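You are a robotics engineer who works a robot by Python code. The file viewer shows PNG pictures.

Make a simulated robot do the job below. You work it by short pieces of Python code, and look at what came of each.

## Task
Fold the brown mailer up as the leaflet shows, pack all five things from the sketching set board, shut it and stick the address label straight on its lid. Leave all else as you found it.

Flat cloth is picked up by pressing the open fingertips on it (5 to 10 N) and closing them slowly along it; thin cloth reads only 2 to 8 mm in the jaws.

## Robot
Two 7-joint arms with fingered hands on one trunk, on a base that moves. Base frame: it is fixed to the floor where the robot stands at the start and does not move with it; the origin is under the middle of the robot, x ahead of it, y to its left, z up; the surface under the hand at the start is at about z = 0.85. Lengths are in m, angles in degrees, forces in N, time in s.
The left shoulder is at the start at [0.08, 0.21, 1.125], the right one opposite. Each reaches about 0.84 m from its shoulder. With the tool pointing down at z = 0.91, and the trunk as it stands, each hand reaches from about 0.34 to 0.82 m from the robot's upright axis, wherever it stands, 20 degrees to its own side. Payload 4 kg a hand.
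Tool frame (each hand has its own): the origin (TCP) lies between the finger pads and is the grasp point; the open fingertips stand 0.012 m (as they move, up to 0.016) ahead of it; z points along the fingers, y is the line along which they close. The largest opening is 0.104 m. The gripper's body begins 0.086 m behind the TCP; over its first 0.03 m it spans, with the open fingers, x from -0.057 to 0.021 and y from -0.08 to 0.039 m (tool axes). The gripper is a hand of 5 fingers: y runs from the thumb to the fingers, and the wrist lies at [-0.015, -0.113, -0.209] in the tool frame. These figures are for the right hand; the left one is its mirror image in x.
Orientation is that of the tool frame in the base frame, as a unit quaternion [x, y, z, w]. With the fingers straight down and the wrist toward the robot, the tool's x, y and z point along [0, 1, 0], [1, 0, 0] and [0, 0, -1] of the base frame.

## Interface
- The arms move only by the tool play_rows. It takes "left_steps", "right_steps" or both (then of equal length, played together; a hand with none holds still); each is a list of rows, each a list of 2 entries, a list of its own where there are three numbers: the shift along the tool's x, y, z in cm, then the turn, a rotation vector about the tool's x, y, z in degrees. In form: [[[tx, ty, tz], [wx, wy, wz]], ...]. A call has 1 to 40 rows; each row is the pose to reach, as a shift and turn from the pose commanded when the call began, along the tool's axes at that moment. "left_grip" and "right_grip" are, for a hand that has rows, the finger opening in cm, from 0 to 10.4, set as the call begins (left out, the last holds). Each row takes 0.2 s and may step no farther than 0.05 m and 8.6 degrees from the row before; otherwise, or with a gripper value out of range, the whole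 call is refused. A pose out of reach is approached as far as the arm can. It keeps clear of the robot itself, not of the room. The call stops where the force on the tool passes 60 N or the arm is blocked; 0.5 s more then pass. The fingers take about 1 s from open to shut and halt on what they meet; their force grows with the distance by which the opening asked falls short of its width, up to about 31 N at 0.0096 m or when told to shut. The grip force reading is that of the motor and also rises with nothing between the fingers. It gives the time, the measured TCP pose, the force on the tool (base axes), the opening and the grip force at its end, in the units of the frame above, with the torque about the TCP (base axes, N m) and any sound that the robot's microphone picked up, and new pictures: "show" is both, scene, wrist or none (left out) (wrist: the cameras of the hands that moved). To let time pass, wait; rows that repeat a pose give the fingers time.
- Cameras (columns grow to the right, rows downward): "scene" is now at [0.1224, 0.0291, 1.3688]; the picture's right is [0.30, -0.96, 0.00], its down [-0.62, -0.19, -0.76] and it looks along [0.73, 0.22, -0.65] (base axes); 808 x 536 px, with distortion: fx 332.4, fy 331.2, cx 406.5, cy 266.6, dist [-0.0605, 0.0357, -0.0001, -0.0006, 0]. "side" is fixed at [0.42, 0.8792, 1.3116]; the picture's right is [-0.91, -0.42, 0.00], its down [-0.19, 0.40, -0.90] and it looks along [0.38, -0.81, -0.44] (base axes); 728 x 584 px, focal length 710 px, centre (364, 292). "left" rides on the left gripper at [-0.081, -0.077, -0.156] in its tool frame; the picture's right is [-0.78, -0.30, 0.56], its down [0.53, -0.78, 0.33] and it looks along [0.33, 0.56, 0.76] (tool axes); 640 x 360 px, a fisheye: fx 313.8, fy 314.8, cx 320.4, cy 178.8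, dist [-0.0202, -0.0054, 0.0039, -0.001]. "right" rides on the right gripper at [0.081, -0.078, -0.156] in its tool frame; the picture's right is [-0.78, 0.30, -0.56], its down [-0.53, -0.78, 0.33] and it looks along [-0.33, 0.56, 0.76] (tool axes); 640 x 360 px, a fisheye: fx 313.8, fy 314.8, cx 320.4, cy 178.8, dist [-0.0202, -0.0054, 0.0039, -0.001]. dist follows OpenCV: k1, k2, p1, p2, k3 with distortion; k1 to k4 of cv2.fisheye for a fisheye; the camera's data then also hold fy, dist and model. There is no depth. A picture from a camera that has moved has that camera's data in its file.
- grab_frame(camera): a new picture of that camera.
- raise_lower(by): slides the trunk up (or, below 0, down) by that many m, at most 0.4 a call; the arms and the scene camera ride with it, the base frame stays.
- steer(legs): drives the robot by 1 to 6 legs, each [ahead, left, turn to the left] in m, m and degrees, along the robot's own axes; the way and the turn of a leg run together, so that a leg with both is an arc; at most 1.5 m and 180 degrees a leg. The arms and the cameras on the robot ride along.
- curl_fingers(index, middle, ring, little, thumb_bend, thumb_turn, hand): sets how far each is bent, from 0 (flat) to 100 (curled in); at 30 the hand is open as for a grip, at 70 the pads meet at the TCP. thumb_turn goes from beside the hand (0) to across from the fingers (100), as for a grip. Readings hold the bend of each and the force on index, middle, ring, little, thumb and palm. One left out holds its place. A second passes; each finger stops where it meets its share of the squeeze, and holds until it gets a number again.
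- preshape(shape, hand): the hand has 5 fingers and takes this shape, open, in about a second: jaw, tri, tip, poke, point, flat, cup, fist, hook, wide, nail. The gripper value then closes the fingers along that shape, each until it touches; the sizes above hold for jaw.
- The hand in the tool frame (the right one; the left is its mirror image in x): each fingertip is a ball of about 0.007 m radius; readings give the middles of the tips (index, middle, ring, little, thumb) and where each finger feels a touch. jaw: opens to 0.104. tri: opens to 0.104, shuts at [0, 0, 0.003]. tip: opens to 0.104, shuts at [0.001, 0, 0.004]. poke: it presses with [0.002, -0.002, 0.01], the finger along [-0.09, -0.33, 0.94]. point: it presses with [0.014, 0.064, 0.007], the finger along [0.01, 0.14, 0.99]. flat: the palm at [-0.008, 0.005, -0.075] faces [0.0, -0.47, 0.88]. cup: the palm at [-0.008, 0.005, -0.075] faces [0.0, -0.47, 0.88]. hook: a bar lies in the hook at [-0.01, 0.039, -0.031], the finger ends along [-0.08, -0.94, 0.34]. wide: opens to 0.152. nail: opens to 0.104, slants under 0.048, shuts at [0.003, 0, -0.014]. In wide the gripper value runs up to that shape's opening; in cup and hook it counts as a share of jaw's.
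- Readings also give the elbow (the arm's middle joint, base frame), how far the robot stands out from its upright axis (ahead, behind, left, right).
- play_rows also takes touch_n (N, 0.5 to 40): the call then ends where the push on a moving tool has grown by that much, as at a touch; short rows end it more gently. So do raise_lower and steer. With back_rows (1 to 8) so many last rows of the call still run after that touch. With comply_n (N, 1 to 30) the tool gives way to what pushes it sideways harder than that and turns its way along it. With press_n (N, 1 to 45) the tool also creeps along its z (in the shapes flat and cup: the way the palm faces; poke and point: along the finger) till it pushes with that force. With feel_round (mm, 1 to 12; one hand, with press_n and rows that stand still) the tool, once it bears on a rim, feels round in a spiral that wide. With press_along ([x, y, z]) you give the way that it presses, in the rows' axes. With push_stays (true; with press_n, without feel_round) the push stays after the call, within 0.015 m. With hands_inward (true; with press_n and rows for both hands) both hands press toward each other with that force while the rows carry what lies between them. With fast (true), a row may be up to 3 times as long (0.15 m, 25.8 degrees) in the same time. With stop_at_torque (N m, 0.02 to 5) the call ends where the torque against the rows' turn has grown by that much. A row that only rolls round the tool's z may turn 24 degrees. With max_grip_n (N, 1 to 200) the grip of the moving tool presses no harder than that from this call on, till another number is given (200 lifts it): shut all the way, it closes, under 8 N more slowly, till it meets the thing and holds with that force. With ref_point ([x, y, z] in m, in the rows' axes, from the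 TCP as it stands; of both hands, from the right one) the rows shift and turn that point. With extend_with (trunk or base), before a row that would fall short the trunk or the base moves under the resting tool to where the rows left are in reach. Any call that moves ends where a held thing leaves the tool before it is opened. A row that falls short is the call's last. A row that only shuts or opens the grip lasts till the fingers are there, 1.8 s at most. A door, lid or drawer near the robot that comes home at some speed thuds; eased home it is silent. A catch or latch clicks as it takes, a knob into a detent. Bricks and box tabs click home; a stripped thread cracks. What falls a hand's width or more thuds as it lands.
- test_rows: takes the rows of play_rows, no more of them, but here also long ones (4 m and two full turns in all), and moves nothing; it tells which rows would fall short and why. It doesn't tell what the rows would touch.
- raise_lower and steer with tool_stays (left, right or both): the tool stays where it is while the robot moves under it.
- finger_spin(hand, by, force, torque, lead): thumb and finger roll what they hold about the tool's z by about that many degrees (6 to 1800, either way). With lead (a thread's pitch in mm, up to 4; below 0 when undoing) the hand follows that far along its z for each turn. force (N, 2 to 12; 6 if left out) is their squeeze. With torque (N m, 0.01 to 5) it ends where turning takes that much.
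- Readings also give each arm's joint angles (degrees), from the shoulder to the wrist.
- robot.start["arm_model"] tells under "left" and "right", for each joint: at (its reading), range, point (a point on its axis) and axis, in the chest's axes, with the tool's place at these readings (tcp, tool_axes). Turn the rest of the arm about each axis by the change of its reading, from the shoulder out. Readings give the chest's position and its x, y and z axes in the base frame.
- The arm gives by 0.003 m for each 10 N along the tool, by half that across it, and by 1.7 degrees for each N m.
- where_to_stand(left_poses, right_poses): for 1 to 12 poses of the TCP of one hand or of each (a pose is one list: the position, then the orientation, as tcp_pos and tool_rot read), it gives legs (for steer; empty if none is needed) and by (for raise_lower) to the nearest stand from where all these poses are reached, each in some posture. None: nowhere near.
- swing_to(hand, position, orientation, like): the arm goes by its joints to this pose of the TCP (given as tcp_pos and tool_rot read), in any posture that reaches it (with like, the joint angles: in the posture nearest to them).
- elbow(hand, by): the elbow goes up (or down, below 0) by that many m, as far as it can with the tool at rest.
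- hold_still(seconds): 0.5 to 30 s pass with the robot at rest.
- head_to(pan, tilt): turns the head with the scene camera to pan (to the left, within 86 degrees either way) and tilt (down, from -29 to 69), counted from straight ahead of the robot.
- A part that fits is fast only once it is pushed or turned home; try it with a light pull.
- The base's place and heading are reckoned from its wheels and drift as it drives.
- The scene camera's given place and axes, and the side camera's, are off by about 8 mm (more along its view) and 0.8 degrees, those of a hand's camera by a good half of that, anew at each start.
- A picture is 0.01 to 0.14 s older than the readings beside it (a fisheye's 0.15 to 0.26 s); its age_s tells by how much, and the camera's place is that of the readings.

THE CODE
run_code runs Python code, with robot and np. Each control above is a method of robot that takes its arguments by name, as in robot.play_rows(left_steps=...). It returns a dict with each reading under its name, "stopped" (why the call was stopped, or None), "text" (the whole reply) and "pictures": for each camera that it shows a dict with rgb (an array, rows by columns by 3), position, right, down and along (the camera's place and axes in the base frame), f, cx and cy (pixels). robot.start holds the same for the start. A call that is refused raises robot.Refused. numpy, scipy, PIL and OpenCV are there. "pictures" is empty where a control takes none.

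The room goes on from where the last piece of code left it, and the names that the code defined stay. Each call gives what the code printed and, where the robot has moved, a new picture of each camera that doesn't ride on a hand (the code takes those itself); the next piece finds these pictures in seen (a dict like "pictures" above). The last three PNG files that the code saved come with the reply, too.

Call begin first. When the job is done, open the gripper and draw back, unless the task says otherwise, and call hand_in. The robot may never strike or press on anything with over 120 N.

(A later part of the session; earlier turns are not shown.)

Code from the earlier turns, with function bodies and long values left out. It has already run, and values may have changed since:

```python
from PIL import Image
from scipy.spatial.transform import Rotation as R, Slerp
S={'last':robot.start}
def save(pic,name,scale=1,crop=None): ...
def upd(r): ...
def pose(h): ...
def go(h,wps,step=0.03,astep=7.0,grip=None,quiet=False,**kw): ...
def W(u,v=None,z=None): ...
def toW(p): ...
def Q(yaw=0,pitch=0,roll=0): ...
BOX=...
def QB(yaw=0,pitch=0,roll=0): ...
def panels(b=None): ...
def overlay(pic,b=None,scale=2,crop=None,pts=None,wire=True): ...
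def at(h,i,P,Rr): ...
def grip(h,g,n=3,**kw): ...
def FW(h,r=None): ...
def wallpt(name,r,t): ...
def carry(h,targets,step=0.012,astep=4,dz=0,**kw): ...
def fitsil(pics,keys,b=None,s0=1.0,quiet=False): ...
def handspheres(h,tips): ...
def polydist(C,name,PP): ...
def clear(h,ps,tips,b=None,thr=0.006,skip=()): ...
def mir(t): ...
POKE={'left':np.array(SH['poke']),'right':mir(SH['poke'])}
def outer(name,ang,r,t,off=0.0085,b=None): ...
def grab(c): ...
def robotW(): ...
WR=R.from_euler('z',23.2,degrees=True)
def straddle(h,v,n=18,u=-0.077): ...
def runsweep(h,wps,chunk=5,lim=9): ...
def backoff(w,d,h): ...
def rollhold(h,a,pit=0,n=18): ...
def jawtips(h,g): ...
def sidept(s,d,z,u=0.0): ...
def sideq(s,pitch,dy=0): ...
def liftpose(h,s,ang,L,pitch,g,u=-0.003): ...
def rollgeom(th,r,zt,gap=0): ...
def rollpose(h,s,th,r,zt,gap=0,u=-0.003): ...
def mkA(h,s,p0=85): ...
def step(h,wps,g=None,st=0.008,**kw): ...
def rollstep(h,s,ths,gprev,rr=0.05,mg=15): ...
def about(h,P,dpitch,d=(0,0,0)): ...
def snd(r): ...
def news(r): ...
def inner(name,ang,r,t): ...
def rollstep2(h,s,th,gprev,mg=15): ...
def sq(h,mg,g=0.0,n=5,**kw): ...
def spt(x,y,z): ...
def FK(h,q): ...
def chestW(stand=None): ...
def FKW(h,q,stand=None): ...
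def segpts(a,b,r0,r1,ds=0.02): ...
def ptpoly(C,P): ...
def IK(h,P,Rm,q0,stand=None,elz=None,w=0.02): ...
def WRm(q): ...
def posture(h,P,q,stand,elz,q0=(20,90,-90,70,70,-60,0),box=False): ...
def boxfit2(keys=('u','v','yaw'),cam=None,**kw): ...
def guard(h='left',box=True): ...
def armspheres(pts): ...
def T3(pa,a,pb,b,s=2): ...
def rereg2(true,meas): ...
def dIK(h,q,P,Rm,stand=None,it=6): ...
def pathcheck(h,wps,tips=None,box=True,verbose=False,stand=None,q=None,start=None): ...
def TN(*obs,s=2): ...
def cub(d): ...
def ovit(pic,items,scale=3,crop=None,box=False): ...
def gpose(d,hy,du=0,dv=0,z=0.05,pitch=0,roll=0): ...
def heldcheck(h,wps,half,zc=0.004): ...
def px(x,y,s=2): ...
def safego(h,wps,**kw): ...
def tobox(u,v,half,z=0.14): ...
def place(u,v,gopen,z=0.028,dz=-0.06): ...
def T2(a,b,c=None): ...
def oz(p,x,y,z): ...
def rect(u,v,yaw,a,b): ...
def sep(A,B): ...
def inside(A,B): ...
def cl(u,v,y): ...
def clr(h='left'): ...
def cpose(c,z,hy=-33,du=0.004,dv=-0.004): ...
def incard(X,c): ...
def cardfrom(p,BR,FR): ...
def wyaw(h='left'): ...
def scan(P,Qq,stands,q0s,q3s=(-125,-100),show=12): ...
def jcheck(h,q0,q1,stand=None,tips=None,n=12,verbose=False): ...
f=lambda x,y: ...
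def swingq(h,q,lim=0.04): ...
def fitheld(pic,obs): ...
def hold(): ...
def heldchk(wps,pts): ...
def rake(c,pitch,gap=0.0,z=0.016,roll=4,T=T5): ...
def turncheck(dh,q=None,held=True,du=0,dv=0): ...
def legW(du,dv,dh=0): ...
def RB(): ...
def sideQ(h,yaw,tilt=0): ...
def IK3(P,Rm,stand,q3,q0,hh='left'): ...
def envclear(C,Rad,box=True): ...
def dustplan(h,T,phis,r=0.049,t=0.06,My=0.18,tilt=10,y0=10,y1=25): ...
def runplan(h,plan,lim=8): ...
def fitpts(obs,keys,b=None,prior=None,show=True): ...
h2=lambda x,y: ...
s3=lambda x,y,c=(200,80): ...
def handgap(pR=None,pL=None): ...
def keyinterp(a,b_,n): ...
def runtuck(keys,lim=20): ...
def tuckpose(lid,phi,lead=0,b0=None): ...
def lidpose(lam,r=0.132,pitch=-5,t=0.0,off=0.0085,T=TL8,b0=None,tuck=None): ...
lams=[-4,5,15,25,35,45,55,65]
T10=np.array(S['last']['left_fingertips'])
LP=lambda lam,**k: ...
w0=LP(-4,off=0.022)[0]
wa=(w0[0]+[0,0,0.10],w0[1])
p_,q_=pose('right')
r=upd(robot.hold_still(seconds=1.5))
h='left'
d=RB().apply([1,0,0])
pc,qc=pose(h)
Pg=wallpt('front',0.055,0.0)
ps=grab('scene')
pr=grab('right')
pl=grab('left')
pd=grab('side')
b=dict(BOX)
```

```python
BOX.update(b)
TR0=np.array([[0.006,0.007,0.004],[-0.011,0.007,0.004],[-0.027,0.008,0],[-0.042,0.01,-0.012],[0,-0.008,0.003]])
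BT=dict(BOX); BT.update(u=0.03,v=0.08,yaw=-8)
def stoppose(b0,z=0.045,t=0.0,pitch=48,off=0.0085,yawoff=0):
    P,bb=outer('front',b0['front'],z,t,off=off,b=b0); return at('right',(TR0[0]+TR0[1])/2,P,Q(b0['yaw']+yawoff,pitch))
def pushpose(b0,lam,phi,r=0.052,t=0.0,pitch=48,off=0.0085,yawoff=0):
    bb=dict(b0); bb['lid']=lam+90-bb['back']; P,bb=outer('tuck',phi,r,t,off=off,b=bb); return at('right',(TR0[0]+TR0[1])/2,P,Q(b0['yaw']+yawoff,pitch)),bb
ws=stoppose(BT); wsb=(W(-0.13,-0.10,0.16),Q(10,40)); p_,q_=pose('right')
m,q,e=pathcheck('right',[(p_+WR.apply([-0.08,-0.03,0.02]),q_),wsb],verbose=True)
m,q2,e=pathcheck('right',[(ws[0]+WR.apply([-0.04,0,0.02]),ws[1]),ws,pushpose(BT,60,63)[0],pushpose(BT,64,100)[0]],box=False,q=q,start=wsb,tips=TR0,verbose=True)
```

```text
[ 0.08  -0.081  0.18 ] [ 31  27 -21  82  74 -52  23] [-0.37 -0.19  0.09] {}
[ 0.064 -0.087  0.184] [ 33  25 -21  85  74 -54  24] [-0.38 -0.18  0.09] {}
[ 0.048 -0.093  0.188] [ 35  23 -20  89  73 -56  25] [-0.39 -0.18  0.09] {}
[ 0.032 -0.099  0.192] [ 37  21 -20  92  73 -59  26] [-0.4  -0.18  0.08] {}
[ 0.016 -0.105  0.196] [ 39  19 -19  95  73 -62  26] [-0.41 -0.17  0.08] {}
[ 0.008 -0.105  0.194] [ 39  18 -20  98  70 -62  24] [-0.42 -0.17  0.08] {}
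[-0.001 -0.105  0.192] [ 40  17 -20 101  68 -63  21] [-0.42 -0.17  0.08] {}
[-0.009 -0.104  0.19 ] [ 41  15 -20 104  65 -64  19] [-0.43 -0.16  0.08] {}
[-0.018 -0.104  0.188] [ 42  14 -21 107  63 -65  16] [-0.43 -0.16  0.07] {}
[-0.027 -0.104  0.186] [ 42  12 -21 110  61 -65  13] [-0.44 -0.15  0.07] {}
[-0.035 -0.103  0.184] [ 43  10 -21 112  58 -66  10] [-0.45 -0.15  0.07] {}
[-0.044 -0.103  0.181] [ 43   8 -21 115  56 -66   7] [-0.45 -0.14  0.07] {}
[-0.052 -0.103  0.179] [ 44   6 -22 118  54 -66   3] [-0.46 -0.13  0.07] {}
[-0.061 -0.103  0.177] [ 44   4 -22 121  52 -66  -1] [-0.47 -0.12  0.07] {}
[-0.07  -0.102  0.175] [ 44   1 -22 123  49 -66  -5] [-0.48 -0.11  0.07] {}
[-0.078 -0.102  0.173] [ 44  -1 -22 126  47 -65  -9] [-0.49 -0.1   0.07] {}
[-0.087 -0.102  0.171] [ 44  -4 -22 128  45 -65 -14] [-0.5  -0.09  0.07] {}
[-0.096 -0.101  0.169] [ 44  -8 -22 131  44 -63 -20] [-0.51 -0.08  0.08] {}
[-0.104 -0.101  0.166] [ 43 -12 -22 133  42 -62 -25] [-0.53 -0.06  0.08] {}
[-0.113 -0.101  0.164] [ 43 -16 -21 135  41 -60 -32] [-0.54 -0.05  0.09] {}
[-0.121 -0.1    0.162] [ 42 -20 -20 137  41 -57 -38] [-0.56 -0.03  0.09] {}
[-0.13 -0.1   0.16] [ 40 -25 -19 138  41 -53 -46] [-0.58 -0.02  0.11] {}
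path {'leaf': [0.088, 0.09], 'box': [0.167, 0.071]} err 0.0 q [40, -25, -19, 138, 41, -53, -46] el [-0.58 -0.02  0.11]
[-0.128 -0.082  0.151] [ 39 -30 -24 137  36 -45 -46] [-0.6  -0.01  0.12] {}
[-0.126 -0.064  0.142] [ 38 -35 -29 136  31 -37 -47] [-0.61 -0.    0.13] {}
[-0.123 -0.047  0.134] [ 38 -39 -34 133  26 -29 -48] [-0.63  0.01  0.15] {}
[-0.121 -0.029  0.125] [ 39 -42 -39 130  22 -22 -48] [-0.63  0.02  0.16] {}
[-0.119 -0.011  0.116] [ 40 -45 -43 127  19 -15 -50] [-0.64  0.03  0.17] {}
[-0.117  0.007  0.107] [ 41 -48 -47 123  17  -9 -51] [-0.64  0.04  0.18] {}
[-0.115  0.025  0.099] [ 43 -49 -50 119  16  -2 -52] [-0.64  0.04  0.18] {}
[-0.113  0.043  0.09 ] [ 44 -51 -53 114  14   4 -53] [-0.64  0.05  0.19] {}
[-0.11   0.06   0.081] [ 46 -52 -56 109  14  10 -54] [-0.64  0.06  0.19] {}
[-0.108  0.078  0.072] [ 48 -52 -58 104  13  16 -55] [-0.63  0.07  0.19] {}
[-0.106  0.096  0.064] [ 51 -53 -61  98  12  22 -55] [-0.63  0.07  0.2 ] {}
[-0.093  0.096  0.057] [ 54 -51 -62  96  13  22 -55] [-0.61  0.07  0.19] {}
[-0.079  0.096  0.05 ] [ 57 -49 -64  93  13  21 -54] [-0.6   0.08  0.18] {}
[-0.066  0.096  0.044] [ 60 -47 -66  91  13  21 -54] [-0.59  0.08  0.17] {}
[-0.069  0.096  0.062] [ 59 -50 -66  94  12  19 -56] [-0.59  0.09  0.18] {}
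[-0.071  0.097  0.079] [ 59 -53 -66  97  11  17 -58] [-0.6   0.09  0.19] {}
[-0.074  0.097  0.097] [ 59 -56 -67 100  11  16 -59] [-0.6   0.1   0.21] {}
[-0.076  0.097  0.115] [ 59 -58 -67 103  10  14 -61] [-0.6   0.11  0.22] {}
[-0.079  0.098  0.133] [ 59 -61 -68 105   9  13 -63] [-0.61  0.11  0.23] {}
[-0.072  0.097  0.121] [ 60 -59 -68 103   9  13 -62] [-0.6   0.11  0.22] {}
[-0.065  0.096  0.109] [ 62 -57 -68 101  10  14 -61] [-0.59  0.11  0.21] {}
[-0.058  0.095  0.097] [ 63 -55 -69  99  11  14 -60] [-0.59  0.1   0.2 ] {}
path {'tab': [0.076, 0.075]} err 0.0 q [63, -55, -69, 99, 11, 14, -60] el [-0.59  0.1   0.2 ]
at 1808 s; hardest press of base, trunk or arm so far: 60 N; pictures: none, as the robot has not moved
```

```python
PK=POKE['right']
def stoppose(b0,z=0.045,t=0.0,pitch=45,off=0.0085,yawoff=25,roll=0):
    P,bb=outer('front',b0['front'],z,t,off=off,b=b0); return at('right',PK[0],P,Q(b0['yaw']+yawoff,pitch,roll))
def pushpose(b0,lam,phi,r=0.052,t=0.0,pitch=45,off=0.0085,yawoff=25,roll=0):
    bb=dict(b0); bb['lid']=lam+90-bb['back']; P,bb=outer('tuck',phi,r,t,off=off,b=bb); return at('right',PK[0],P,Q(b0['yaw']+yawoff,pitch,roll)),bb
BT=dict(BOX); BT.update(u=0.04,v=0.08,yaw=-6)
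rw=robotW(); print(rw,chestW()[0])
for zs in (0.37,0.45):
  st=(rw[0],rw[1],rw[2],zs)
  for yo,pt in ((25,45),(35,45),(35,35)):
    for nm,w in (('stop',stoppose(BT,yawoff=yo,pitch=pt)),('push',pushpose(BT,64,100,yawoff=yo,pitch=pt)[0])):
        q0=[40,30,-50,100,20,-60,40]
        for q3 in (-30,-50,-70):
            q,e=IK3(toW(w[0]),WRm(w[1]),st,q3,q0,'right'); pts,_,_=FKW('right',q,st); d=envclear(*armspheres(pts),box=False)
            if e<0.1: print(zs,yo,pt,nm,np.round(q).astype(int),'el',np.round(pts[3],2),'wr',np.round(pts[5],2),{k:round(float(v),3) for k,v in d.items() if v<0.12})
print(clear('right',stoppose(BT),PK,BT,thr=0.03),clear('right',pushpose(BT,64,100)[0],PK,pushpose(BT,64,100)[1],thr=0.03))
```

```text
[-0.5295  0.1038 -2.8959] [-0.5323  0.1003  0.37  ]
0.37 25 45 stop [  5 -12 -30 103 -20 -11  14] el [-0.54 -0.11  0.08] wr [-0.26 -0.    0.11] {'tab': 0.07}
0.37 25 45 stop [ 33 -18 -50 103  23 -11 -37] el [-0.56 -0.06  0.09] wr [-0.26 -0.    0.11] {'tab': 0.07}
0.37 25 45 push [  3  -7 -30 110 -15 -23  11] el [-0.52 -0.12  0.07] wr [-0.26 -0.    0.17] {'tab': 0.12}
0.37 25 45 push [ 26 -10 -50 110  -7 -22  -1] el [-0.53 -0.09  0.08] wr [-0.26 -0.    0.17] {'tab': 0.12}
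0.37 35 45 stop [ 14 -11 -30 102  51 -20 -58] el [-0.54 -0.1   0.08] wr [-0.24 -0.04  0.11] {'tab': 0.066}
0.37 35 45 stop [ 42 -17 -50 102  56 -27 -71] el [-0.54 -0.05  0.09] wr [-0.24 -0.04  0.11] {'tab': 0.066}
0.37 35 45 push [ 12  -6 -30 110  31 -27 -33] el [-0.51 -0.11  0.07] wr [-0.24 -0.04  0.17] {'tab': 0.118}
0.37 35 45 push [ 35  -9 -50 110  35 -29 -41] el [-0.52 -0.09  0.08] wr [-0.24 -0.04  0.17] {'tab': 0.118}
0.37 35 35 stop [ 10  -6 -30 106  20 -32 -24] el [-0.51 -0.11  0.07] wr [-0.23 -0.03  0.15] {'tab': 0.092}
0.37 35 35 stop [ 33  -8 -50 106  23 -34 -30] el [-0.51 -0.09  0.07] wr [-0.23 -0.03  0.15] {'tab': 0.092}
0.37 35 35 push [  8   1 -30 112  15 -42 -14] el [-0.48 -0.12  0.07] wr [-0.22 -0.03  0.21] {}
0.37 35 35 push [ 28   1 -50 112  15 -42 -13] el [-0.48 -0.12  0.07] wr [-0.22 -0.03  0.21] {}
0.37 35 35 push [ 47   2 -70 112  14 -42 -11] el [-0.47 -0.13  0.07] wr [-0.22 -0.03  0.21] {}
0.45 25 45 stop [  7 -12 -30  88  20   5 -26] el [-0.54 -0.11  0.16] wr [-0.26 -0.    0.11] {'tab': 0.07}
0.45 25 45 stop [ 40 -20 -50  88 -71  11  54] el [-0.56 -0.05  0.17] wr [-0.26 -0.    0.11] {'tab': 0.07}
0.45 25 45 push [  6 -11 -30  97 -26  -6  21] el [-0.54 -0.11  0.16] wr [-0.26 -0.    0.17] {'tab': 0.12}
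0.45 25 45 push [ 34 -17 -50  97  42  -8 -55] el [-0.55 -0.06  0.17] wr [-0.26 -0.    0.17] {'tab': 0.12}
0.45 35 45 stop [  16  -11  -30   87   97  -18 -106] el [-0.54 -0.1   0.16] wr [-0.24 -0.04  0.11] {'tab': 0.066}
0.45 35 45 stop [  48  -18  -50   87   86  -28 -105] el [-0.54 -0.04  0.17] wr [-0.24 -0.04  0.11] {'tab': 0.066}
0.45 35 45 push [ 15 -10 -30  97  65 -18 -71] el [-0.53 -0.1   0.16] wr [-0.24 -0.04  0.17] {'tab': 0.118}
0.45 35 45 push [ 42 -15 -50  97  66 -25 -80] el [-0.54 -0.06  0.16] wr [-0.24 -0.04  0.17] {'tab': 0.118}
0.45 35 35 stop [ 13  -8 -30  93  40 -20 -47] el [-0.52 -0.1   0.16] wr [-0.23 -0.03  0.15] {'tab': 0.092}
0.45 35 35 stop [ 39 -12 -50  93  46 -24 -59] el [-0.53 -0.07  0.16] wr [-0.23 -0.03  0.15] {'tab': 0.092}
0.45 35 35 push [ 11  -5 -30 101  26 -28 -30] el [-0.51 -0.11  0.15] wr [-0.22 -0.03  0.21] {}
0.45 35 35 push [ 34  -7 -50 101  28 -29 -36] el [-0.51 -0.09  0.15] wr [-0.22 -0.03  0.21] {}
['front/index3:0'] ['front/index3:15', 'lid/ring1:12', 'tuck/index3:0']
at 1808 s; hardest press of base, trunk or arm so far: 60 N; pictures: none, as the robot has not moved
```

```python
st=None
for yo,pt in ((25,40),(35,35),(10,40)):
    for nm,w in (('stop',stoppose(BT,yawoff=yo,pitch=pt)),('push',pushpose(BT,64,100,yawoff=yo,pitch=pt)[0])):
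        for ez in (0.12,0.18,0.24):
            q,e=IK('right',toW(w[0]),WRm(w[1]),[40,45,-80,105,20,-70,50],elz=ez,w=0.5); pts,_,_=FKW('right',q,st); d=envclear(*armspheres(pts),box=False)
            if e<0.1: print(yo,pt,nm,np.round(q).astype(int),'el',np.round(pts[3],2),'wr',np.round(pts[5],2),{k:round(float(v),3) for k,v in d.items() if v<0.15})
print(np.round(FKW('right',S['last']['right_joint angles'])[0],3))
```

```text
25 40 stop [  56   32 -116  105  -43  -43   77] el [-0.4  -0.27  0.12] wr [-0.26  0.    0.13] {'tab': 0.082}
25 40 stop [  42   49 -120  105  -40  -56   95] el [-0.31 -0.29  0.18] wr [-0.26  0.    0.13] {'tab': 0.082}
25 40 stop [  31   62 -127  105  -35  -66  110] el [-0.25 -0.28  0.24] wr [-0.26  0.    0.13] {'tab': 0.082}
25 40 push [  51   33 -106  111  -30  -47   63] el [-0.38 -0.26  0.12] wr [-0.25 -0.    0.19] {'tab': 0.133}
25 40 push [  43   49 -112  111  -30  -56   83] el [-0.32 -0.29  0.18] wr [-0.25 -0.    0.19] {'tab': 0.133}
25 40 push [  35   63 -117  111  -28  -63   97] el [-0.27 -0.3   0.24] wr [-0.25 -0.    0.19] {'tab': 0.133}
35 35 stop [  60   32 -110  106  -16  -31   49] el [-0.41 -0.27  0.12] wr [-0.23 -0.03  0.15] {'tab': 0.092}
35 35 stop [  49   49 -116  106  -27  -38   79] el [-0.34 -0.31  0.18] wr [-0.23 -0.03  0.15] {'tab': 0.092}
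35 35 stop [  41   62 -122  106  -31  -45   99] el [-0.28 -0.31  0.24] wr [-0.23 -0.03  0.15] {'tab': 0.092}
35 35 push [ 54  33 -98 112  -2 -39  37] el [-0.39 -0.26  0.12] wr [-0.22 -0.03  0.21] {'tab': 0.145}
35 35 push [  48   50 -106  112  -11  -41   64] el [-0.34 -0.31  0.18] wr [-0.22 -0.03  0.21] {'tab': 0.145}
35 35 push [  43   63 -112  112  -16  -44   84] el [-0.29 -0.32  0.24] wr [-0.22 -0.03  0.21] {'tab': 0.145}
10 40 stop [  36   32 -110  101  -46  -70   86] el [-0.35 -0.23  0.12] wr [-0.27  0.06  0.13] {'tab': 0.086}
10 40 stop [  25   49 -116  101  -35  -82  100] el [-0.27 -0.24  0.18] wr [-0.27  0.06  0.13] {'tab': 0.086}
10 40 stop [  16   62 -124  101  -23  -89  113] el [-0.22 -0.22  0.24] wr [-0.27  0.06  0.13] {'tab': 0.086}
10 40 push [  32   33 -100  108  -40  -72   75] el [-0.34 -0.23  0.12] wr [-0.27  0.06  0.19] {'tab': 0.135}
10 40 push [  26   50 -108  108  -30  -82   89] el [-0.27 -0.24  0.18] wr [-0.27  0.06  0.19] {'tab': 0.135}
10 40 push [  20   63 -115  108  -21  -88  102] el [-0.22 -0.24  0.24] wr [-0.27  0.06  0.19] {'tab': 0.135}
[[-0.467 -0.115  0.44 ]
 [-0.467 -0.115  0.37 ]
 [-0.43  -0.138  0.291]
 [-0.363 -0.188  0.097]
 [-0.276 -0.201  0.142]
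 [-0.083 -0.237  0.197]
 [-0.026 -0.199  0.188]]
at 1808 s; hardest press of base, trunk or arm so far: 60 N; pictures: none, as the robot has not moved
```

```python
p_,q_=pose('right')
safego('right',[(p_+WR.apply([-0.07,-0.02,0.03]),q_)],lim=0.04)
r=upd(robot.preshape(shape='poke',hand='right')); print(r['right_fingertips'])
qs,e=IK('right',np.array([-0.10,-0.07,0.19]),WRm(Q(25,35)),[45,48,-105,112,-20,-55,70],elz=0.18,w=0.5); print(np.round(qs),e,np.round(FKW('right',qs)[0][3],2))
c,zm=jcheck('right',S['last']['right_joint angles'],qs,verbose=True)
```

```text
path {'leaf': [0.09, 0.092], 'box': [0.168, 0.07]} err 0.0 q [37, 21, -20, 95, 71, -60, 29] el [-0.4  -0.18  0.08]
 at [ 0.0263 -0.0955  0.2061] [37, 20, -19, 96, 71, -60, 28]  
[[0.0004, 0.0068, 0.0052], [-0.009, -0.0026, -0.043], [-0.025, -0.0074, -0.0513], [-0.0392, -0.009, -0.0535], [0.0096, -0.0001, -0.0384]]
[ 92.  50. -99. 133.  40. -40.  14.] 6.172276950655586e-06 [-0.5  -0.34  0.18]
[ 0.022 -0.096  0.207]
[ 0.022 -0.094  0.223]
[ 0.019 -0.093  0.236]
[ 0.014 -0.091  0.245]
[ 0.007 -0.089  0.25 ]
[-0.001 -0.087  0.25 ]
[-0.012 -0.084  0.247]
[-0.025 -0.081  0.24 ]
[-0.04  -0.079  0.23 ]
[-0.058 -0.076  0.218]
[-0.078 -0.073  0.204]
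[-0.1  -0.07  0.19]
jcheck {'leaf': 0.118, 'box': 0.104} zmin 0.164
at 1810 s; hardest press of base, trunk or arm so far: 60 N; pictures: scene, side
```

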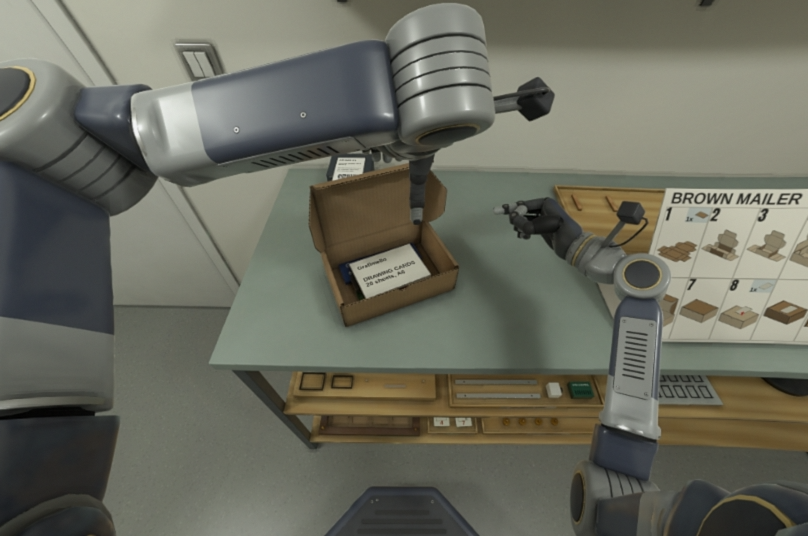

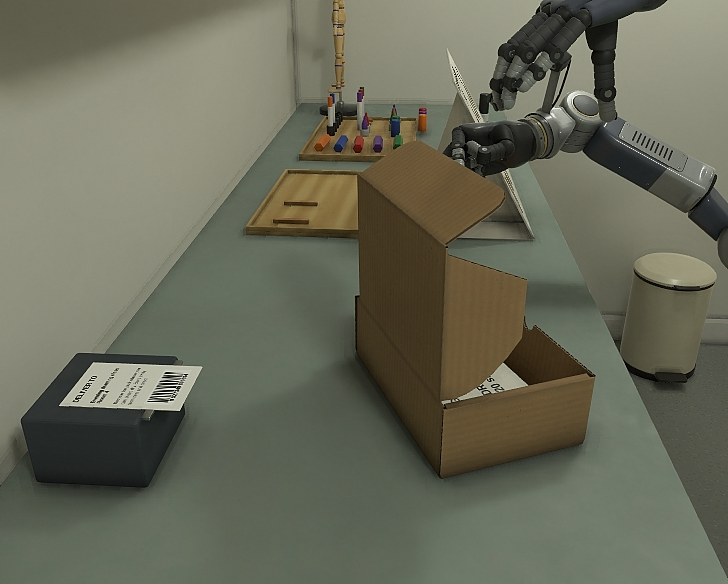

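```python
h='left'; grip(h,4.0,n=4); T=np.array(S['last']['left_fingertips'])
Pg=wallpt('front',0.058,0.035); qg=QB(-9,0); print(clear(h,(Pg,qg),T,BOX,thr=0.02),clear(h,(Pg+[0,0,0.15],QB(-9,5)),T,BOX,thr=0.03),handgap(pL=(Pg,qg)))
safego(h,[(Pg+[0,0,0.16]+WR.apply([-0.01,0,0]),QB(-9,8)),(Pg+[0,0,0.055],qg)],lim=0.02,step=0.03)
go(h,[(Pg,qg)],step=0.012,touch_n=3)
sq(h,22,0.0,6)
ps=grab('scene'); pr=grab('right'); pl=grab('left'); b=dict(BOX); fitsil([ps,pr,pl],['u','v','yaw'],b); BOX.update(b)
r=carry(h,[(0.05,0.09,-6)],step=0.008,astep=3); print(handgap())
ps=grab('scene'); pr=grab('right'); pl=grab('left'); b=dict(BOX); fitsil([ps,pr,pl],['u','v','yaw'],b)
```

```text
['front/index3:17'] [] (0.132, 'cam', 'thumb1')
path {'box': [0.128, 0.034]} err 0.0 q [18, 84, -95, 101, 47, -91, 98] el [-0.16  0.4   0.34]
 at [-0.0439  0.1092  0.114 ] [17, 86, -96, 101, 48, -90, 100]  
t=1817.1 stop=None
 left: tcpW=[-0.0456  0.1112  0.061 ] F=[-0.  -0.1  1.3] w=0.0397 ff=[0.0, 0.1, 0.0, 0.1, 0.0, 0.0] q=[18, 80, -103, 99, 42, -86, 103] elW=[-0.16  0.4   0.32]
22 0.0 0.0102 [10.1, 7.1, 2.7, 0.1, 19.2, 0.1] [0.72 0.11 0.15] None
sil {'u': 0.042, 'v': 0.1065, 'yaw': 20.9}
t=1822.7 stop=None
 left: tcpW=[-0.0265  0.1335  0.062 ] F=[0.9 1.6 0.6] w=0.0 ff=[17.3, 3.5, 0.1, 0.0, 20.2, 0.0] q=[31, 85, -107, 102, 44, -60, 76] elW=[-0.19  0.46  0.35]
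(0.193, 'cam', 'thumb1')
sil {'u': 0.0595, 'v': 0.115, 'yaw': 12.0}
at 1823 s; hardest press of base, trunk or arm so far: 60 N; pictures: scene, side
```

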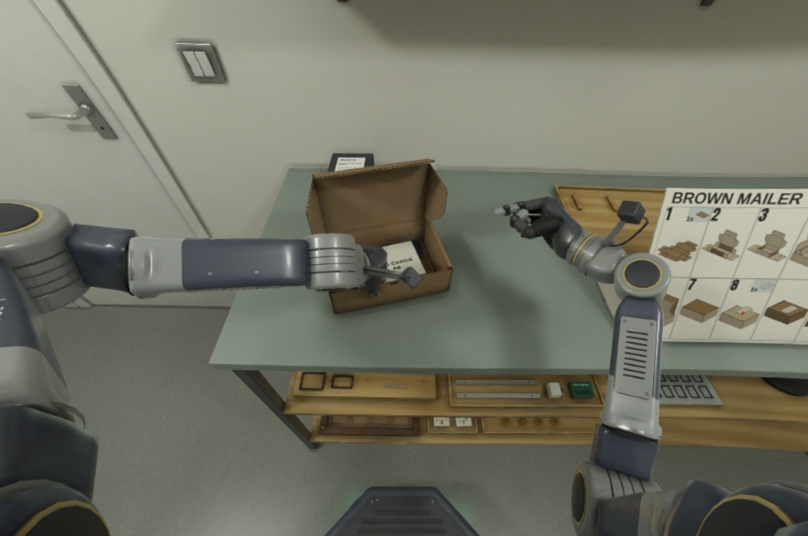

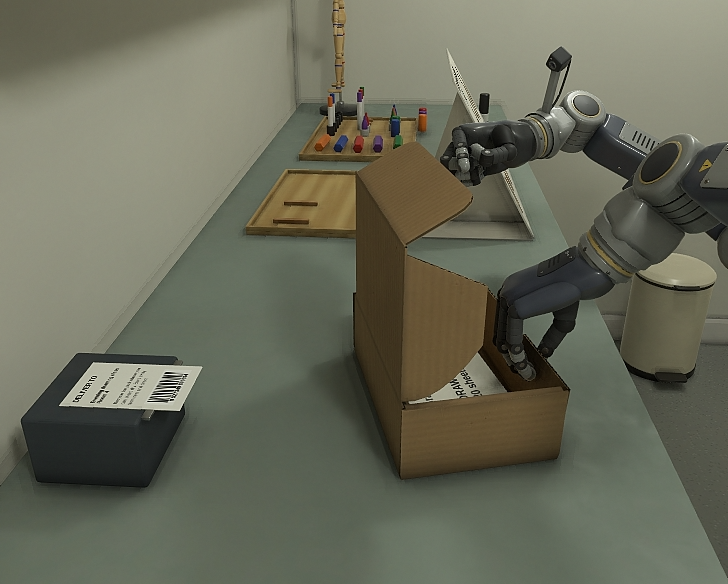

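```python
BOX.update(b)
pc,qc=pose(h); go(h,[(pc,R.from_euler('z',12,degrees=True)*qc)],astep=4,quiet=True)
grip(h,3.5,n=4,max_grip_n=200); pc,qc=pose(h)
go(h,[(pc+[0,0,0.06],qc)],step=0.015,touch_n=3)
safego(h,[(W(-0.06,0.17,0.22),Q(-10,10)),(W(-0.06,0.22,0.30),Q(-10,15))],lim=0.025,step=0.03)
r=upd(robot.preshape(shape='hook',hand='left')); print(r['left_fingertips'],r['left_bend'],r['left_grip_width'])
ps=grab('scene'); pr=grab('right'); pl=grab('left'); b=dict(BOX); fitsil([ps,pr,pl],['u','v','yaw','lid','tuck'],b); fitsil([ps,pr,pl],['u','v','yaw','lid','tuck','front','back'],b,s0=0.5)
Image.fromarray(overlay(pl,b=b,scale=2)).save('l.png'); Image.fromarray(overlay(pr,b=b,scale=2)).save('r.png')
```

```text
t=1829.3 stop=None
 left: tcpW=[-0.0267  0.1342  0.1199] F=[-0.1  0.  -0.5] w=0.0357 ff=[0.0, 0.0, 0.1, 0.0, 0.0, 0.0] q=[28, 90, -98, 104, 50, -74, 84] elW=[-0.18  0.45  0.37]
path {'box': [0.132, 0.05]} err 0.0 q [58, 106, -70, 123, 67, -73, 67] el [-0.29  0.55  0.44]
 at [-0.0595  0.2191  0.3013] [54, 100, -66, 123, 65, -81, 64]  
[[-0.0086, 0.0347, -0.0154], [0.01, 0.0382, -0.0082], [0.0281, 0.0328, -0.0147], [0.0484, 0.0255, -0.0279], [-0.0493, 0.0487, -0.0419]] [57.0, 49.0, 56.0, 63.0, 34.0, 14.0] 0.0401
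sil {'u': 0.0605, 'v': 0.1155, 'yaw': 11.4, 'lid': -0.2, 'tuck': 62.2}
sil {'u': 0.0605, 'v': 0.1155, 'yaw': 11.4, 'lid': -0.2, 'tuck': 62.2, 'front': 88.4, 'back': 90.0}
at 1833 s; hardest press of base, trunk or arm so far: 60 N; pictures: scene, side, l.png, r.png
```

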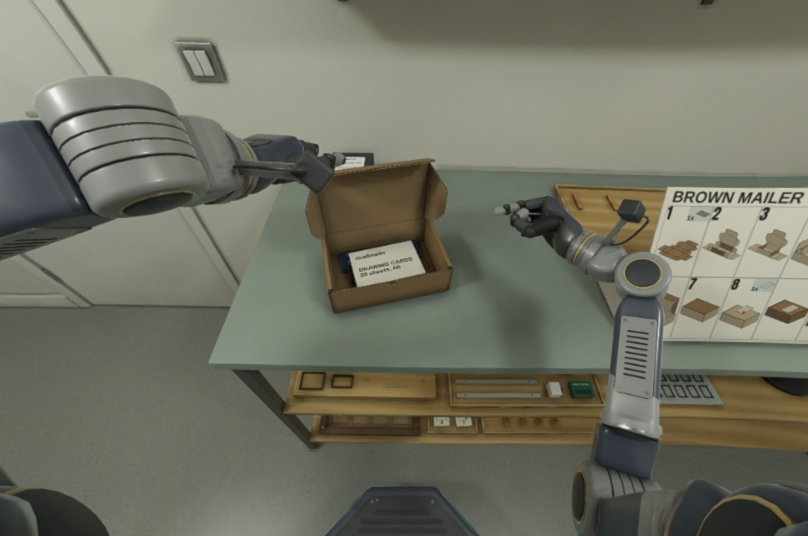

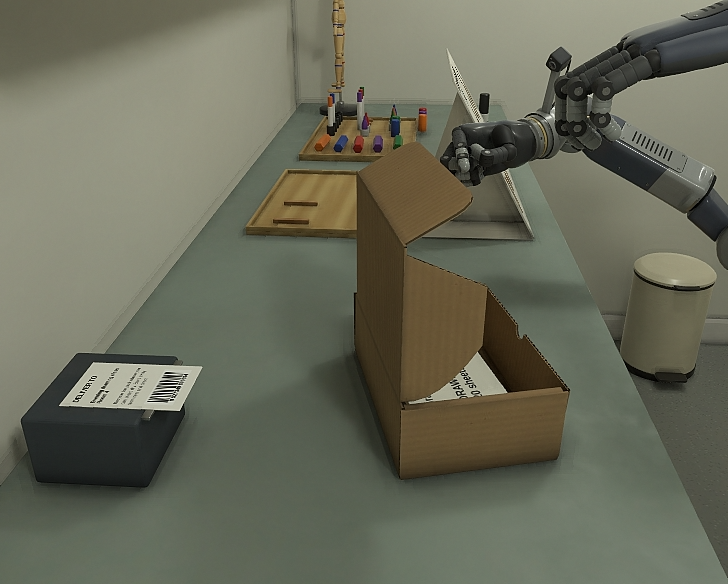

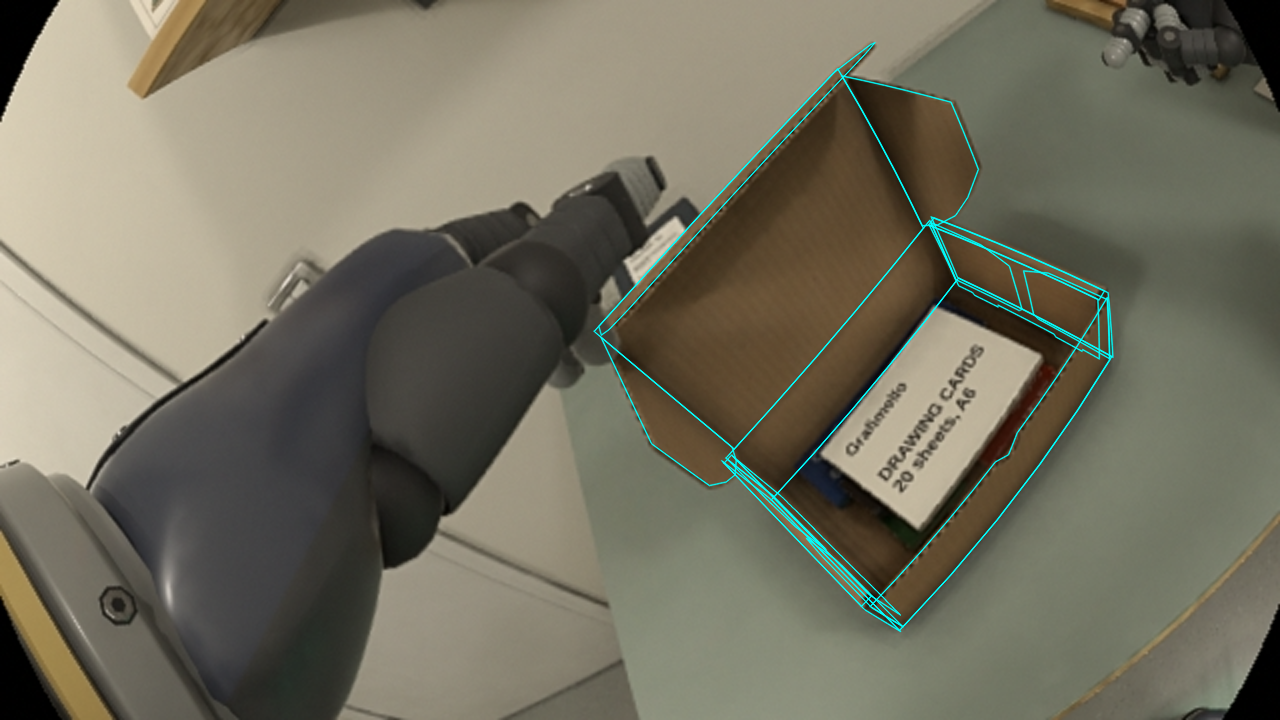

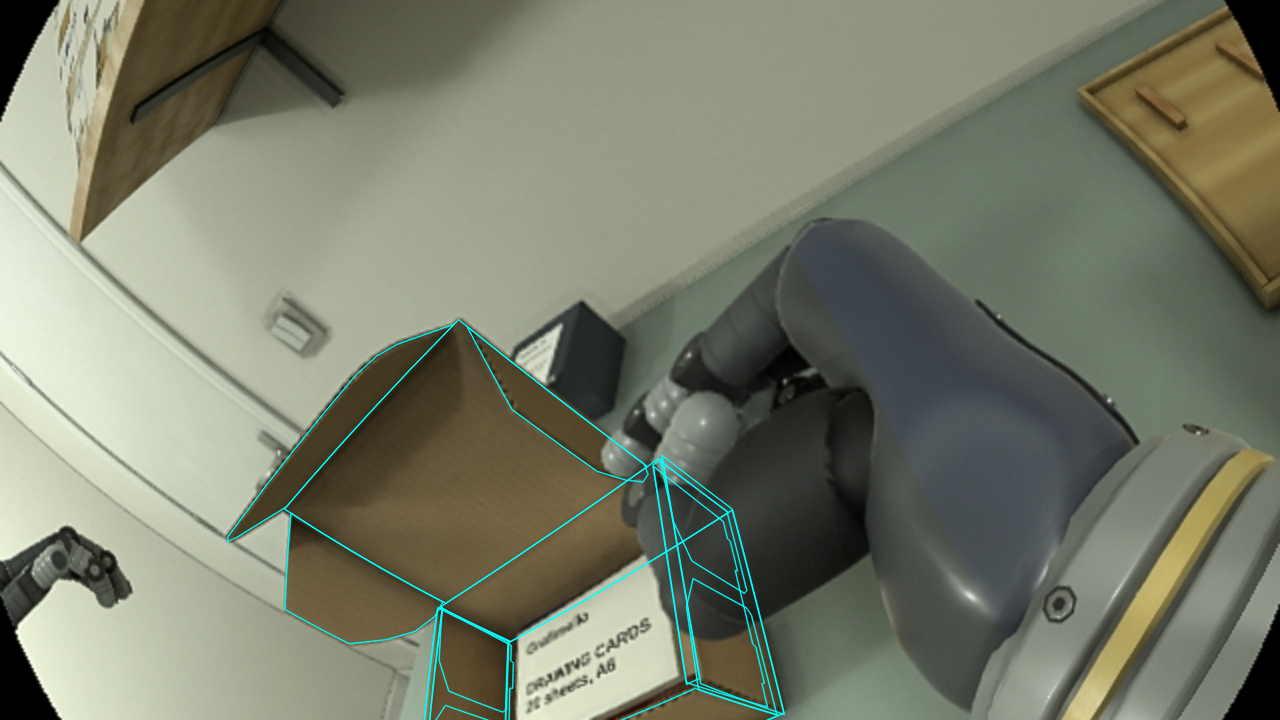

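```python
BOX.update(b)
r=upd(robot.preshape(shape='jaw',hand='left')); r=grip('left',9.0,n=4)
r=upd(robot.curl_fingers(thumb_bend=15,thumb_turn=10,hand='left')); r=upd(robot.hold_still(seconds=1)); print(r['left_fingertips'],r['left_bend'],r['left_shape'])
ws=stoppose(BOX,yawoff=12,pitch=40); d=RB().apply([1,0,0])
wsb=(ws[0]-0.06*d+[0,0,0.09],ws[1])
qs,e=IK('right',toW(wsb[0]),WRm(wsb[1]),[45,48,-105,112,-20,-55,70],elz=0.21,w=0.5); print(np.round(qs),e,np.round(FKW('right',qs)[0][3],2))
c,zm=jcheck('right',S['last']['right_joint angles'],qs,verbose=True); print(handgap(pR=wsb))
m,q,e=pathcheck('right',[ws,pushpose(BOX,60,63,yawoff=12,pitch=40)[0],pushpose(BOX,64,100,yawoff=12,pitch=40)[0]],box=False,q=qs,start=wsb,verbose=True)
```

```text
[[-0.0059, 0.0517, 0.0046], [0.0115, 0.0524, 0.0044], [0.0269, 0.053, 0.0002], [0.0432, 0.0507, -0.0159], [-0.0848, -0.0609, -0.0386]] [35.0, 35.0, 35.0, 37.0, 26.0, 38.0] fingers
[  46.   57. -116.  124.  -26.  -60.   82.] 7.400958500392184e-07 [-0.31 -0.32  0.21]
[ 0.023 -0.094  0.207]
[ 0.026 -0.059  0.199]
[ 0.024 -0.03   0.189]
[ 0.021 -0.008  0.18 ]
[0.016 0.01  0.171]
[0.009 0.024 0.164]
[0.    0.035 0.158]
[-0.011  0.046  0.153]
[-0.025  0.056  0.15 ]
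[-0.042  0.065  0.146]
[-0.064  0.074  0.142]
[-0.09   0.083  0.137]
jcheck {'leaf': 0.118, 'box': 0.057} zmin 0.128
(0.111, 'thumb3', 'palm')
[-0.08   0.085  0.122] [  46   56 -117  120  -28  -57   84] [-0.31 -0.32  0.21] {}
[-0.07   0.087  0.107] [  46   55 -117  117  -30  -55   85] [-0.31 -0.31  0.2 ] {}
[-0.06   0.089  0.092] [  45   53 -117  113  -32  -53   87] [-0.31 -0.31  0.2 ] {}
[-0.05   0.091  0.077] [  44   52 -117  109  -34  -50   89] [-0.31 -0.3   0.19] {}
[-0.041  0.092  0.062] [  44   51 -117  105  -36  -48   91] [-0.31 -0.3   0.18] {}
[-0.031  0.094  0.047] [  42   49 -116  101  -39  -46   93] [-0.31 -0.29  0.18] {}
[-0.033  0.094  0.065] [  42   51 -115  105  -35  -48   91] [-0.31 -0.3   0.19] {}
[-0.036  0.093  0.083] [  42   53 -114  108  -31  -49   88] [-0.3  -0.3   0.19] {}
[-0.038  0.093  0.1  ] [  42   55 -112  110  -28  -51   86] [-0.3 -0.3  0.2] {}
[-0.041  0.092  0.118] [  41   57 -111  113  -24  -53   84] [-0.29 -0.3   0.21] {}
[-0.043  0.092  0.136] [  41   59 -109  116  -20  -55   83] [-0.29 -0.31  0.22] {}
[-0.037  0.093  0.124] [  40   58 -109  113  -22  -53   84] [-0.29 -0.3   0.21] {}
[-0.03   0.095  0.112] [  40   57 -110  110  -24  -51   85] [-0.29 -0.3   0.21] {}
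[-0.023  0.096  0.1  ] [  40   56 -110  108  -26  -50   86] [-0.29 -0.3   0.2 ] {}
path {'tab': [0.079, 0.081]} err 0.0 q [40, 56, -110, 108, -26, -50, 86] el [-0.29 -0.3   0.2 ]
at 1838 s; hardest press of base, trunk or arm so far: 60 N; pictures: scene, side
```

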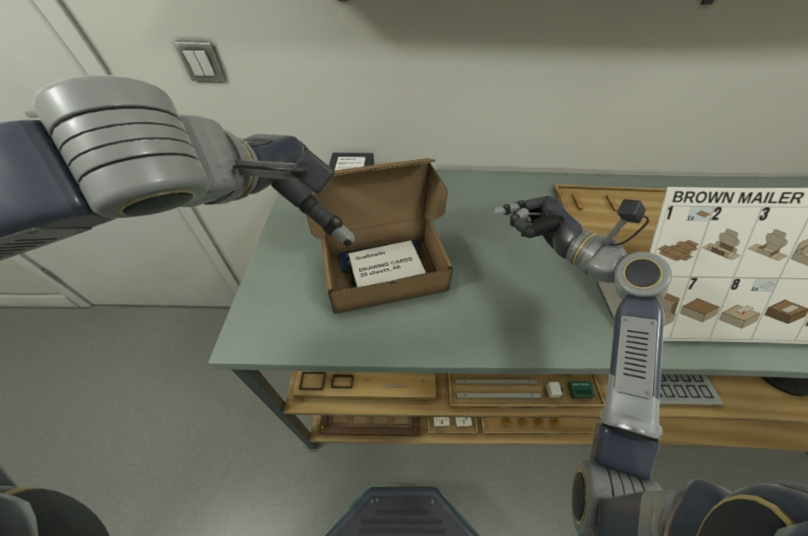

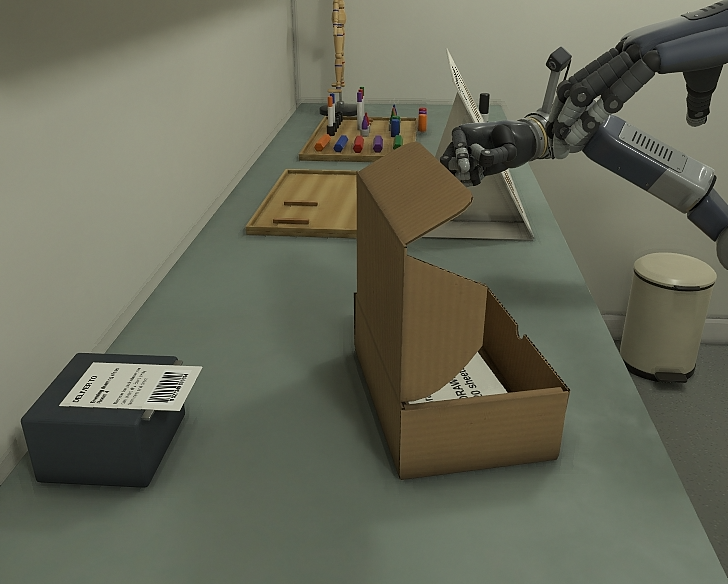

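```python
r=upd(robot.curl_fingers(thumb_bend=10,thumb_turn=0,hand='left')); r=upd(robot.hold_still(seconds=1.5)); print(r['left_fingertips'],r['left_bend'],r['left_finger forces'])
p_,q_=pose('right'); safego('right',[(p_+WR.apply([-0.05,0.02,0.0]),q_)],lim=0.04)
swingq('right',qs); clr('right'); print(handgap()); print(S['last']['left_fingertips'],S['last']['left_bend'])
```

```text
[[-0.0059, 0.0517, 0.0046], [0.0115, 0.0524, 0.0044], [0.0269, 0.053, 0.0002], [0.0432, 0.0507, -0.0159], [-0.1079, -0.0424, -0.0878]] [35.0, 35.0, 35.0, 36.0, 8.0, 1.0] [0.1, 0.1, 0.0, 0.0, 0.0, 0.0]
path {} err 0.0 q [39, 11, -20, 107, 68, -64, 31] el [-0.44 -0.15  0.07]
 at [-0.0229 -0.0756  0.2057] [39, 11, -19, 107, 68, -64, 30]  
jcheck {'box': 0.074} zmin 0.129
t=1845.2 stop=None
 right: tcpW=[-0.0901  0.0832  0.1367] F=[ 0.1  0.3 -0.9] w=0.0002 ff=[0.0, 0.0, 0.0, 0.1, 0.0, 0.1] q=[48, 53, -116, 124, -26, -58, 78] elW=[-0.33 -0.32  0.2 ]
arm clear {} [48, 53, -116, 124, -26, -58, 78]
(0.147, 'thumb3', 'palm')
[[-0.0059, 0.0517, 0.0046], [0.0115, 0.0524, 0.0044], [0.0269, 0.053, 0.0002], [0.0432, 0.0507, -0.0159], [-0.1079, -0.0424, -0.0878]] [35.0, 35.0, 35.0, 36.0, 8.0, 1.0]
at 1845 s; hardest press of base, trunk or arm so far: 60 N; pictures: scene, side
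```

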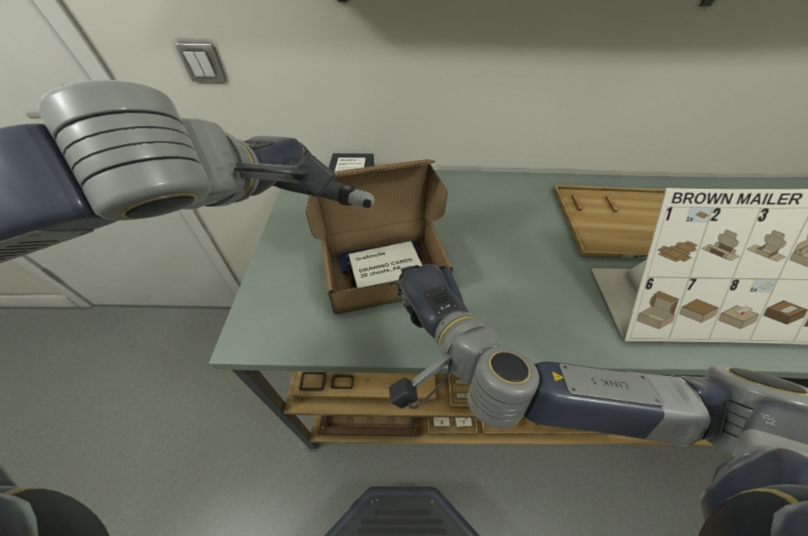

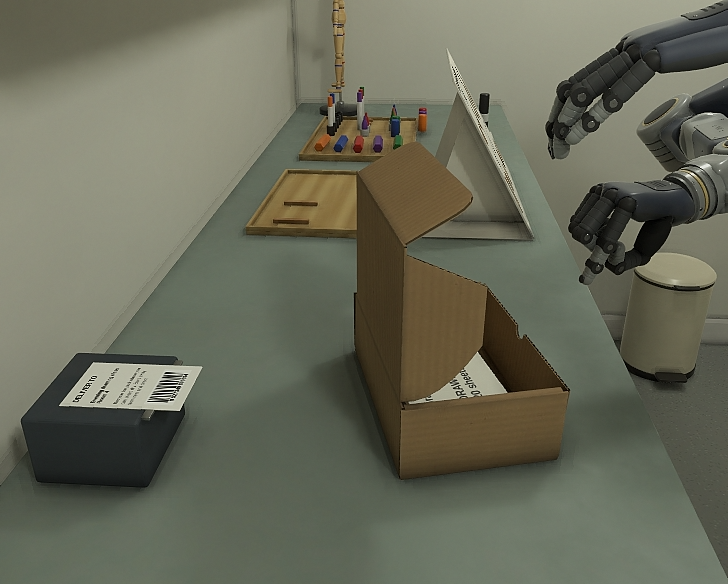

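```python
TLA=np.array(S['last']['left_fingertips'])
def mind(hh,ps,tips,bb,names=('lid','tuck')):
    N,C,Rad=handspheres(hh,tips); C=ps[0]+ps[1].apply(C); PP=panels(bb); best=(9,'')
    for n in names:
        d=polydist(C,n,PP)-Rad; i=d.argmin()
        if d[i]<best[0]: best=(d[i],n+'/'+N[i])
    return best
def lidp(lam,r,pitch=10,t=0.0,gap=0.0,b0=None,tuck=None):
    off=0.03
    for _ in range(8):
        w,bb=lidpose(lam,r=r,pitch=pitch,t=t,off=off,T=TLA,b0=b0,tuck=tuck); d,nm=mind('left',w,TLA,bb); off-=(d-gap)
        if abs(d-gap)<2e-4: break
    lidp.info=(round(off,4),nm); return w,bb
LK=[(0,0.14,0),(10,0.14,5),(20,0.14,10),(30,0.135,10),(40,0.12,10),(48,0.10,10),(55,0.08,8),(62,0.06,5),(68,0.055,5),(80,0.055,5),(90,0.055,5)]
ws=stoppose(BOX,yawoff=10,pitch=48,off=0.0095)
for k in LK:
    w,bb=lidp(*k); print(k,lidp.info,np.round(toW(w[0]),3),clear('left',w,TLA,bb,thr=0.012),handgap(pL=w,pR=ws),clear('right',ws,PK,bb,thr=0.015))
w0=lidp(0,0.14,0,gap=0.012)[0]; wa=(w0[0]+[0,0,0.10],w0[1]); pc,qc=pose('left')
m,q,e=pathcheck('left',[(W(0.0,0.17,0.335),Q(5,8)),wa],tips=TLA); m,q,e=pathcheck('left',[w0]+[lidp(*k)[0] for k in LK],tips=TLA,box=False,q=q,start=wa)
d=RB().apply([1,0,0]); safego('right',[(ws[0]-0.03*d,ws[1])],lim=0.015); go('right',[ws],step=0.008)
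```

```text
(0, 0.14, 0) (np.float64(0.0134), 'lid/index2') [0.102 0.121 0.223] ['lid/index2:0', 'tuck/index2:0'] (0.21, 'thumb1', 'middle1') ['front/index3:1']
(10, 0.14, 5) (np.float64(0.0119), 'lid/index2') [0.076 0.116 0.219] ['lid/index2:0', 'tuck/index2:0'] (0.185, 'thumb1', 'middle1') ['front/index3:1']
(20, 0.14, 10) (np.float64(0.0104), 'lid/index2') [0.051 0.111 0.21 ] ['lid/index2:0', 'tuck/index2:0'] (0.158, 'thumb1', 'palm') ['front/index3:1']
(30, 0.135, 10) (np.float64(0.0089), 'lid/index3') [0.03  0.106 0.196] ['lid/index3:-0', 'tuck/index2:2'] (0.137, 'thumb1', 'palm') ['front/index3:1']
(40, 0.12, 10) (np.float64(0.0089), 'lid/index3') [0.02  0.104 0.172] ['lid/index3:-0', 'tuck/index2:8'] (0.111, 'thumb1', 'palm') ['front/index3:1']
(48, 0.1, 10) (np.float64(0.0088), 'lid/index3') [0.021 0.105 0.148] ['lid/index3:-0'] (0.089, 'thumb1', 'palm') ['front/index3:1']
(55, 0.08, 8) (np.float64(0.0088), 'lid/index3') [0.029 0.106 0.129] ['lid/index3:-0'] (0.079, 'thumb1', 'middle1') ['front/index3:1', 'tuck/middle1:13']
(62, 0.06, 5) (np.float64(0.0088), 'lid/index3') [0.04  0.109 0.115] ['lid/index3:0'] (0.079, 'thumb1', 'ring1') ['front/index3:1', 'tuck/middle1:-7']
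(68, 0.055, 5) (np.float64(0.0087), 'lid/index3') [0.041 0.109 0.108] ['lid/index3:-0'] (0.074, 'thumb1', 'ring1') ['front/index3:1', 'tuck/middle1:-9']
(80, 0.055, 5) (np.float64(0.0087), 'lid/index3') [0.037 0.108 0.097] ['lid/index3:0'] (0.063, 'thumb1', 'ring1') ['front/index3:1', 'tuck/index2:-9']
(90, 0.055, 5) (np.float64(0.0086), 'lid/index3') [0.034 0.107 0.088] ['lid/index3:-0'] (0.055, 'thumb1', 'ring1') ['front/index3:1', 'lid/middle1:15', 'tuck/index3:-7']
path {'box': [0.172, 0.059]} err 0.0 q [10, 107, -82, 57, 67, -88, 60] el [-0.16  0.36  0.46]
path {} err 0.0 q [14, 85, -102, 85, 43, -78, 96] el [-0.15  0.38  0.35]
path {'box': [0.16, 0.033], 'tab': [0.065, 0.065]} err 0.0 q [53, 40, -126, 102, -62, -48, 102] el [-0.37 -0.29  0.15]
 at [-0.0616  0.0886  0.0456] [54, 41, -127, 102, -63, -48, 103]  
t=1847.9 stop=None
 right: tcpW=[-0.0307  0.094   0.0481] F=[-0.8  0.4 -0.1] w=0.0002 ff=[0.0, 0.0, 0.0, 0.1, 0.1, 0.0] q=[48, 40, -118, 99, -58, -45, 100] elW=[-0.35 -0.28  0.15]
at 1848 s; hardest press of base, trunk or arm so far: 60 N; pictures: scene, side
```

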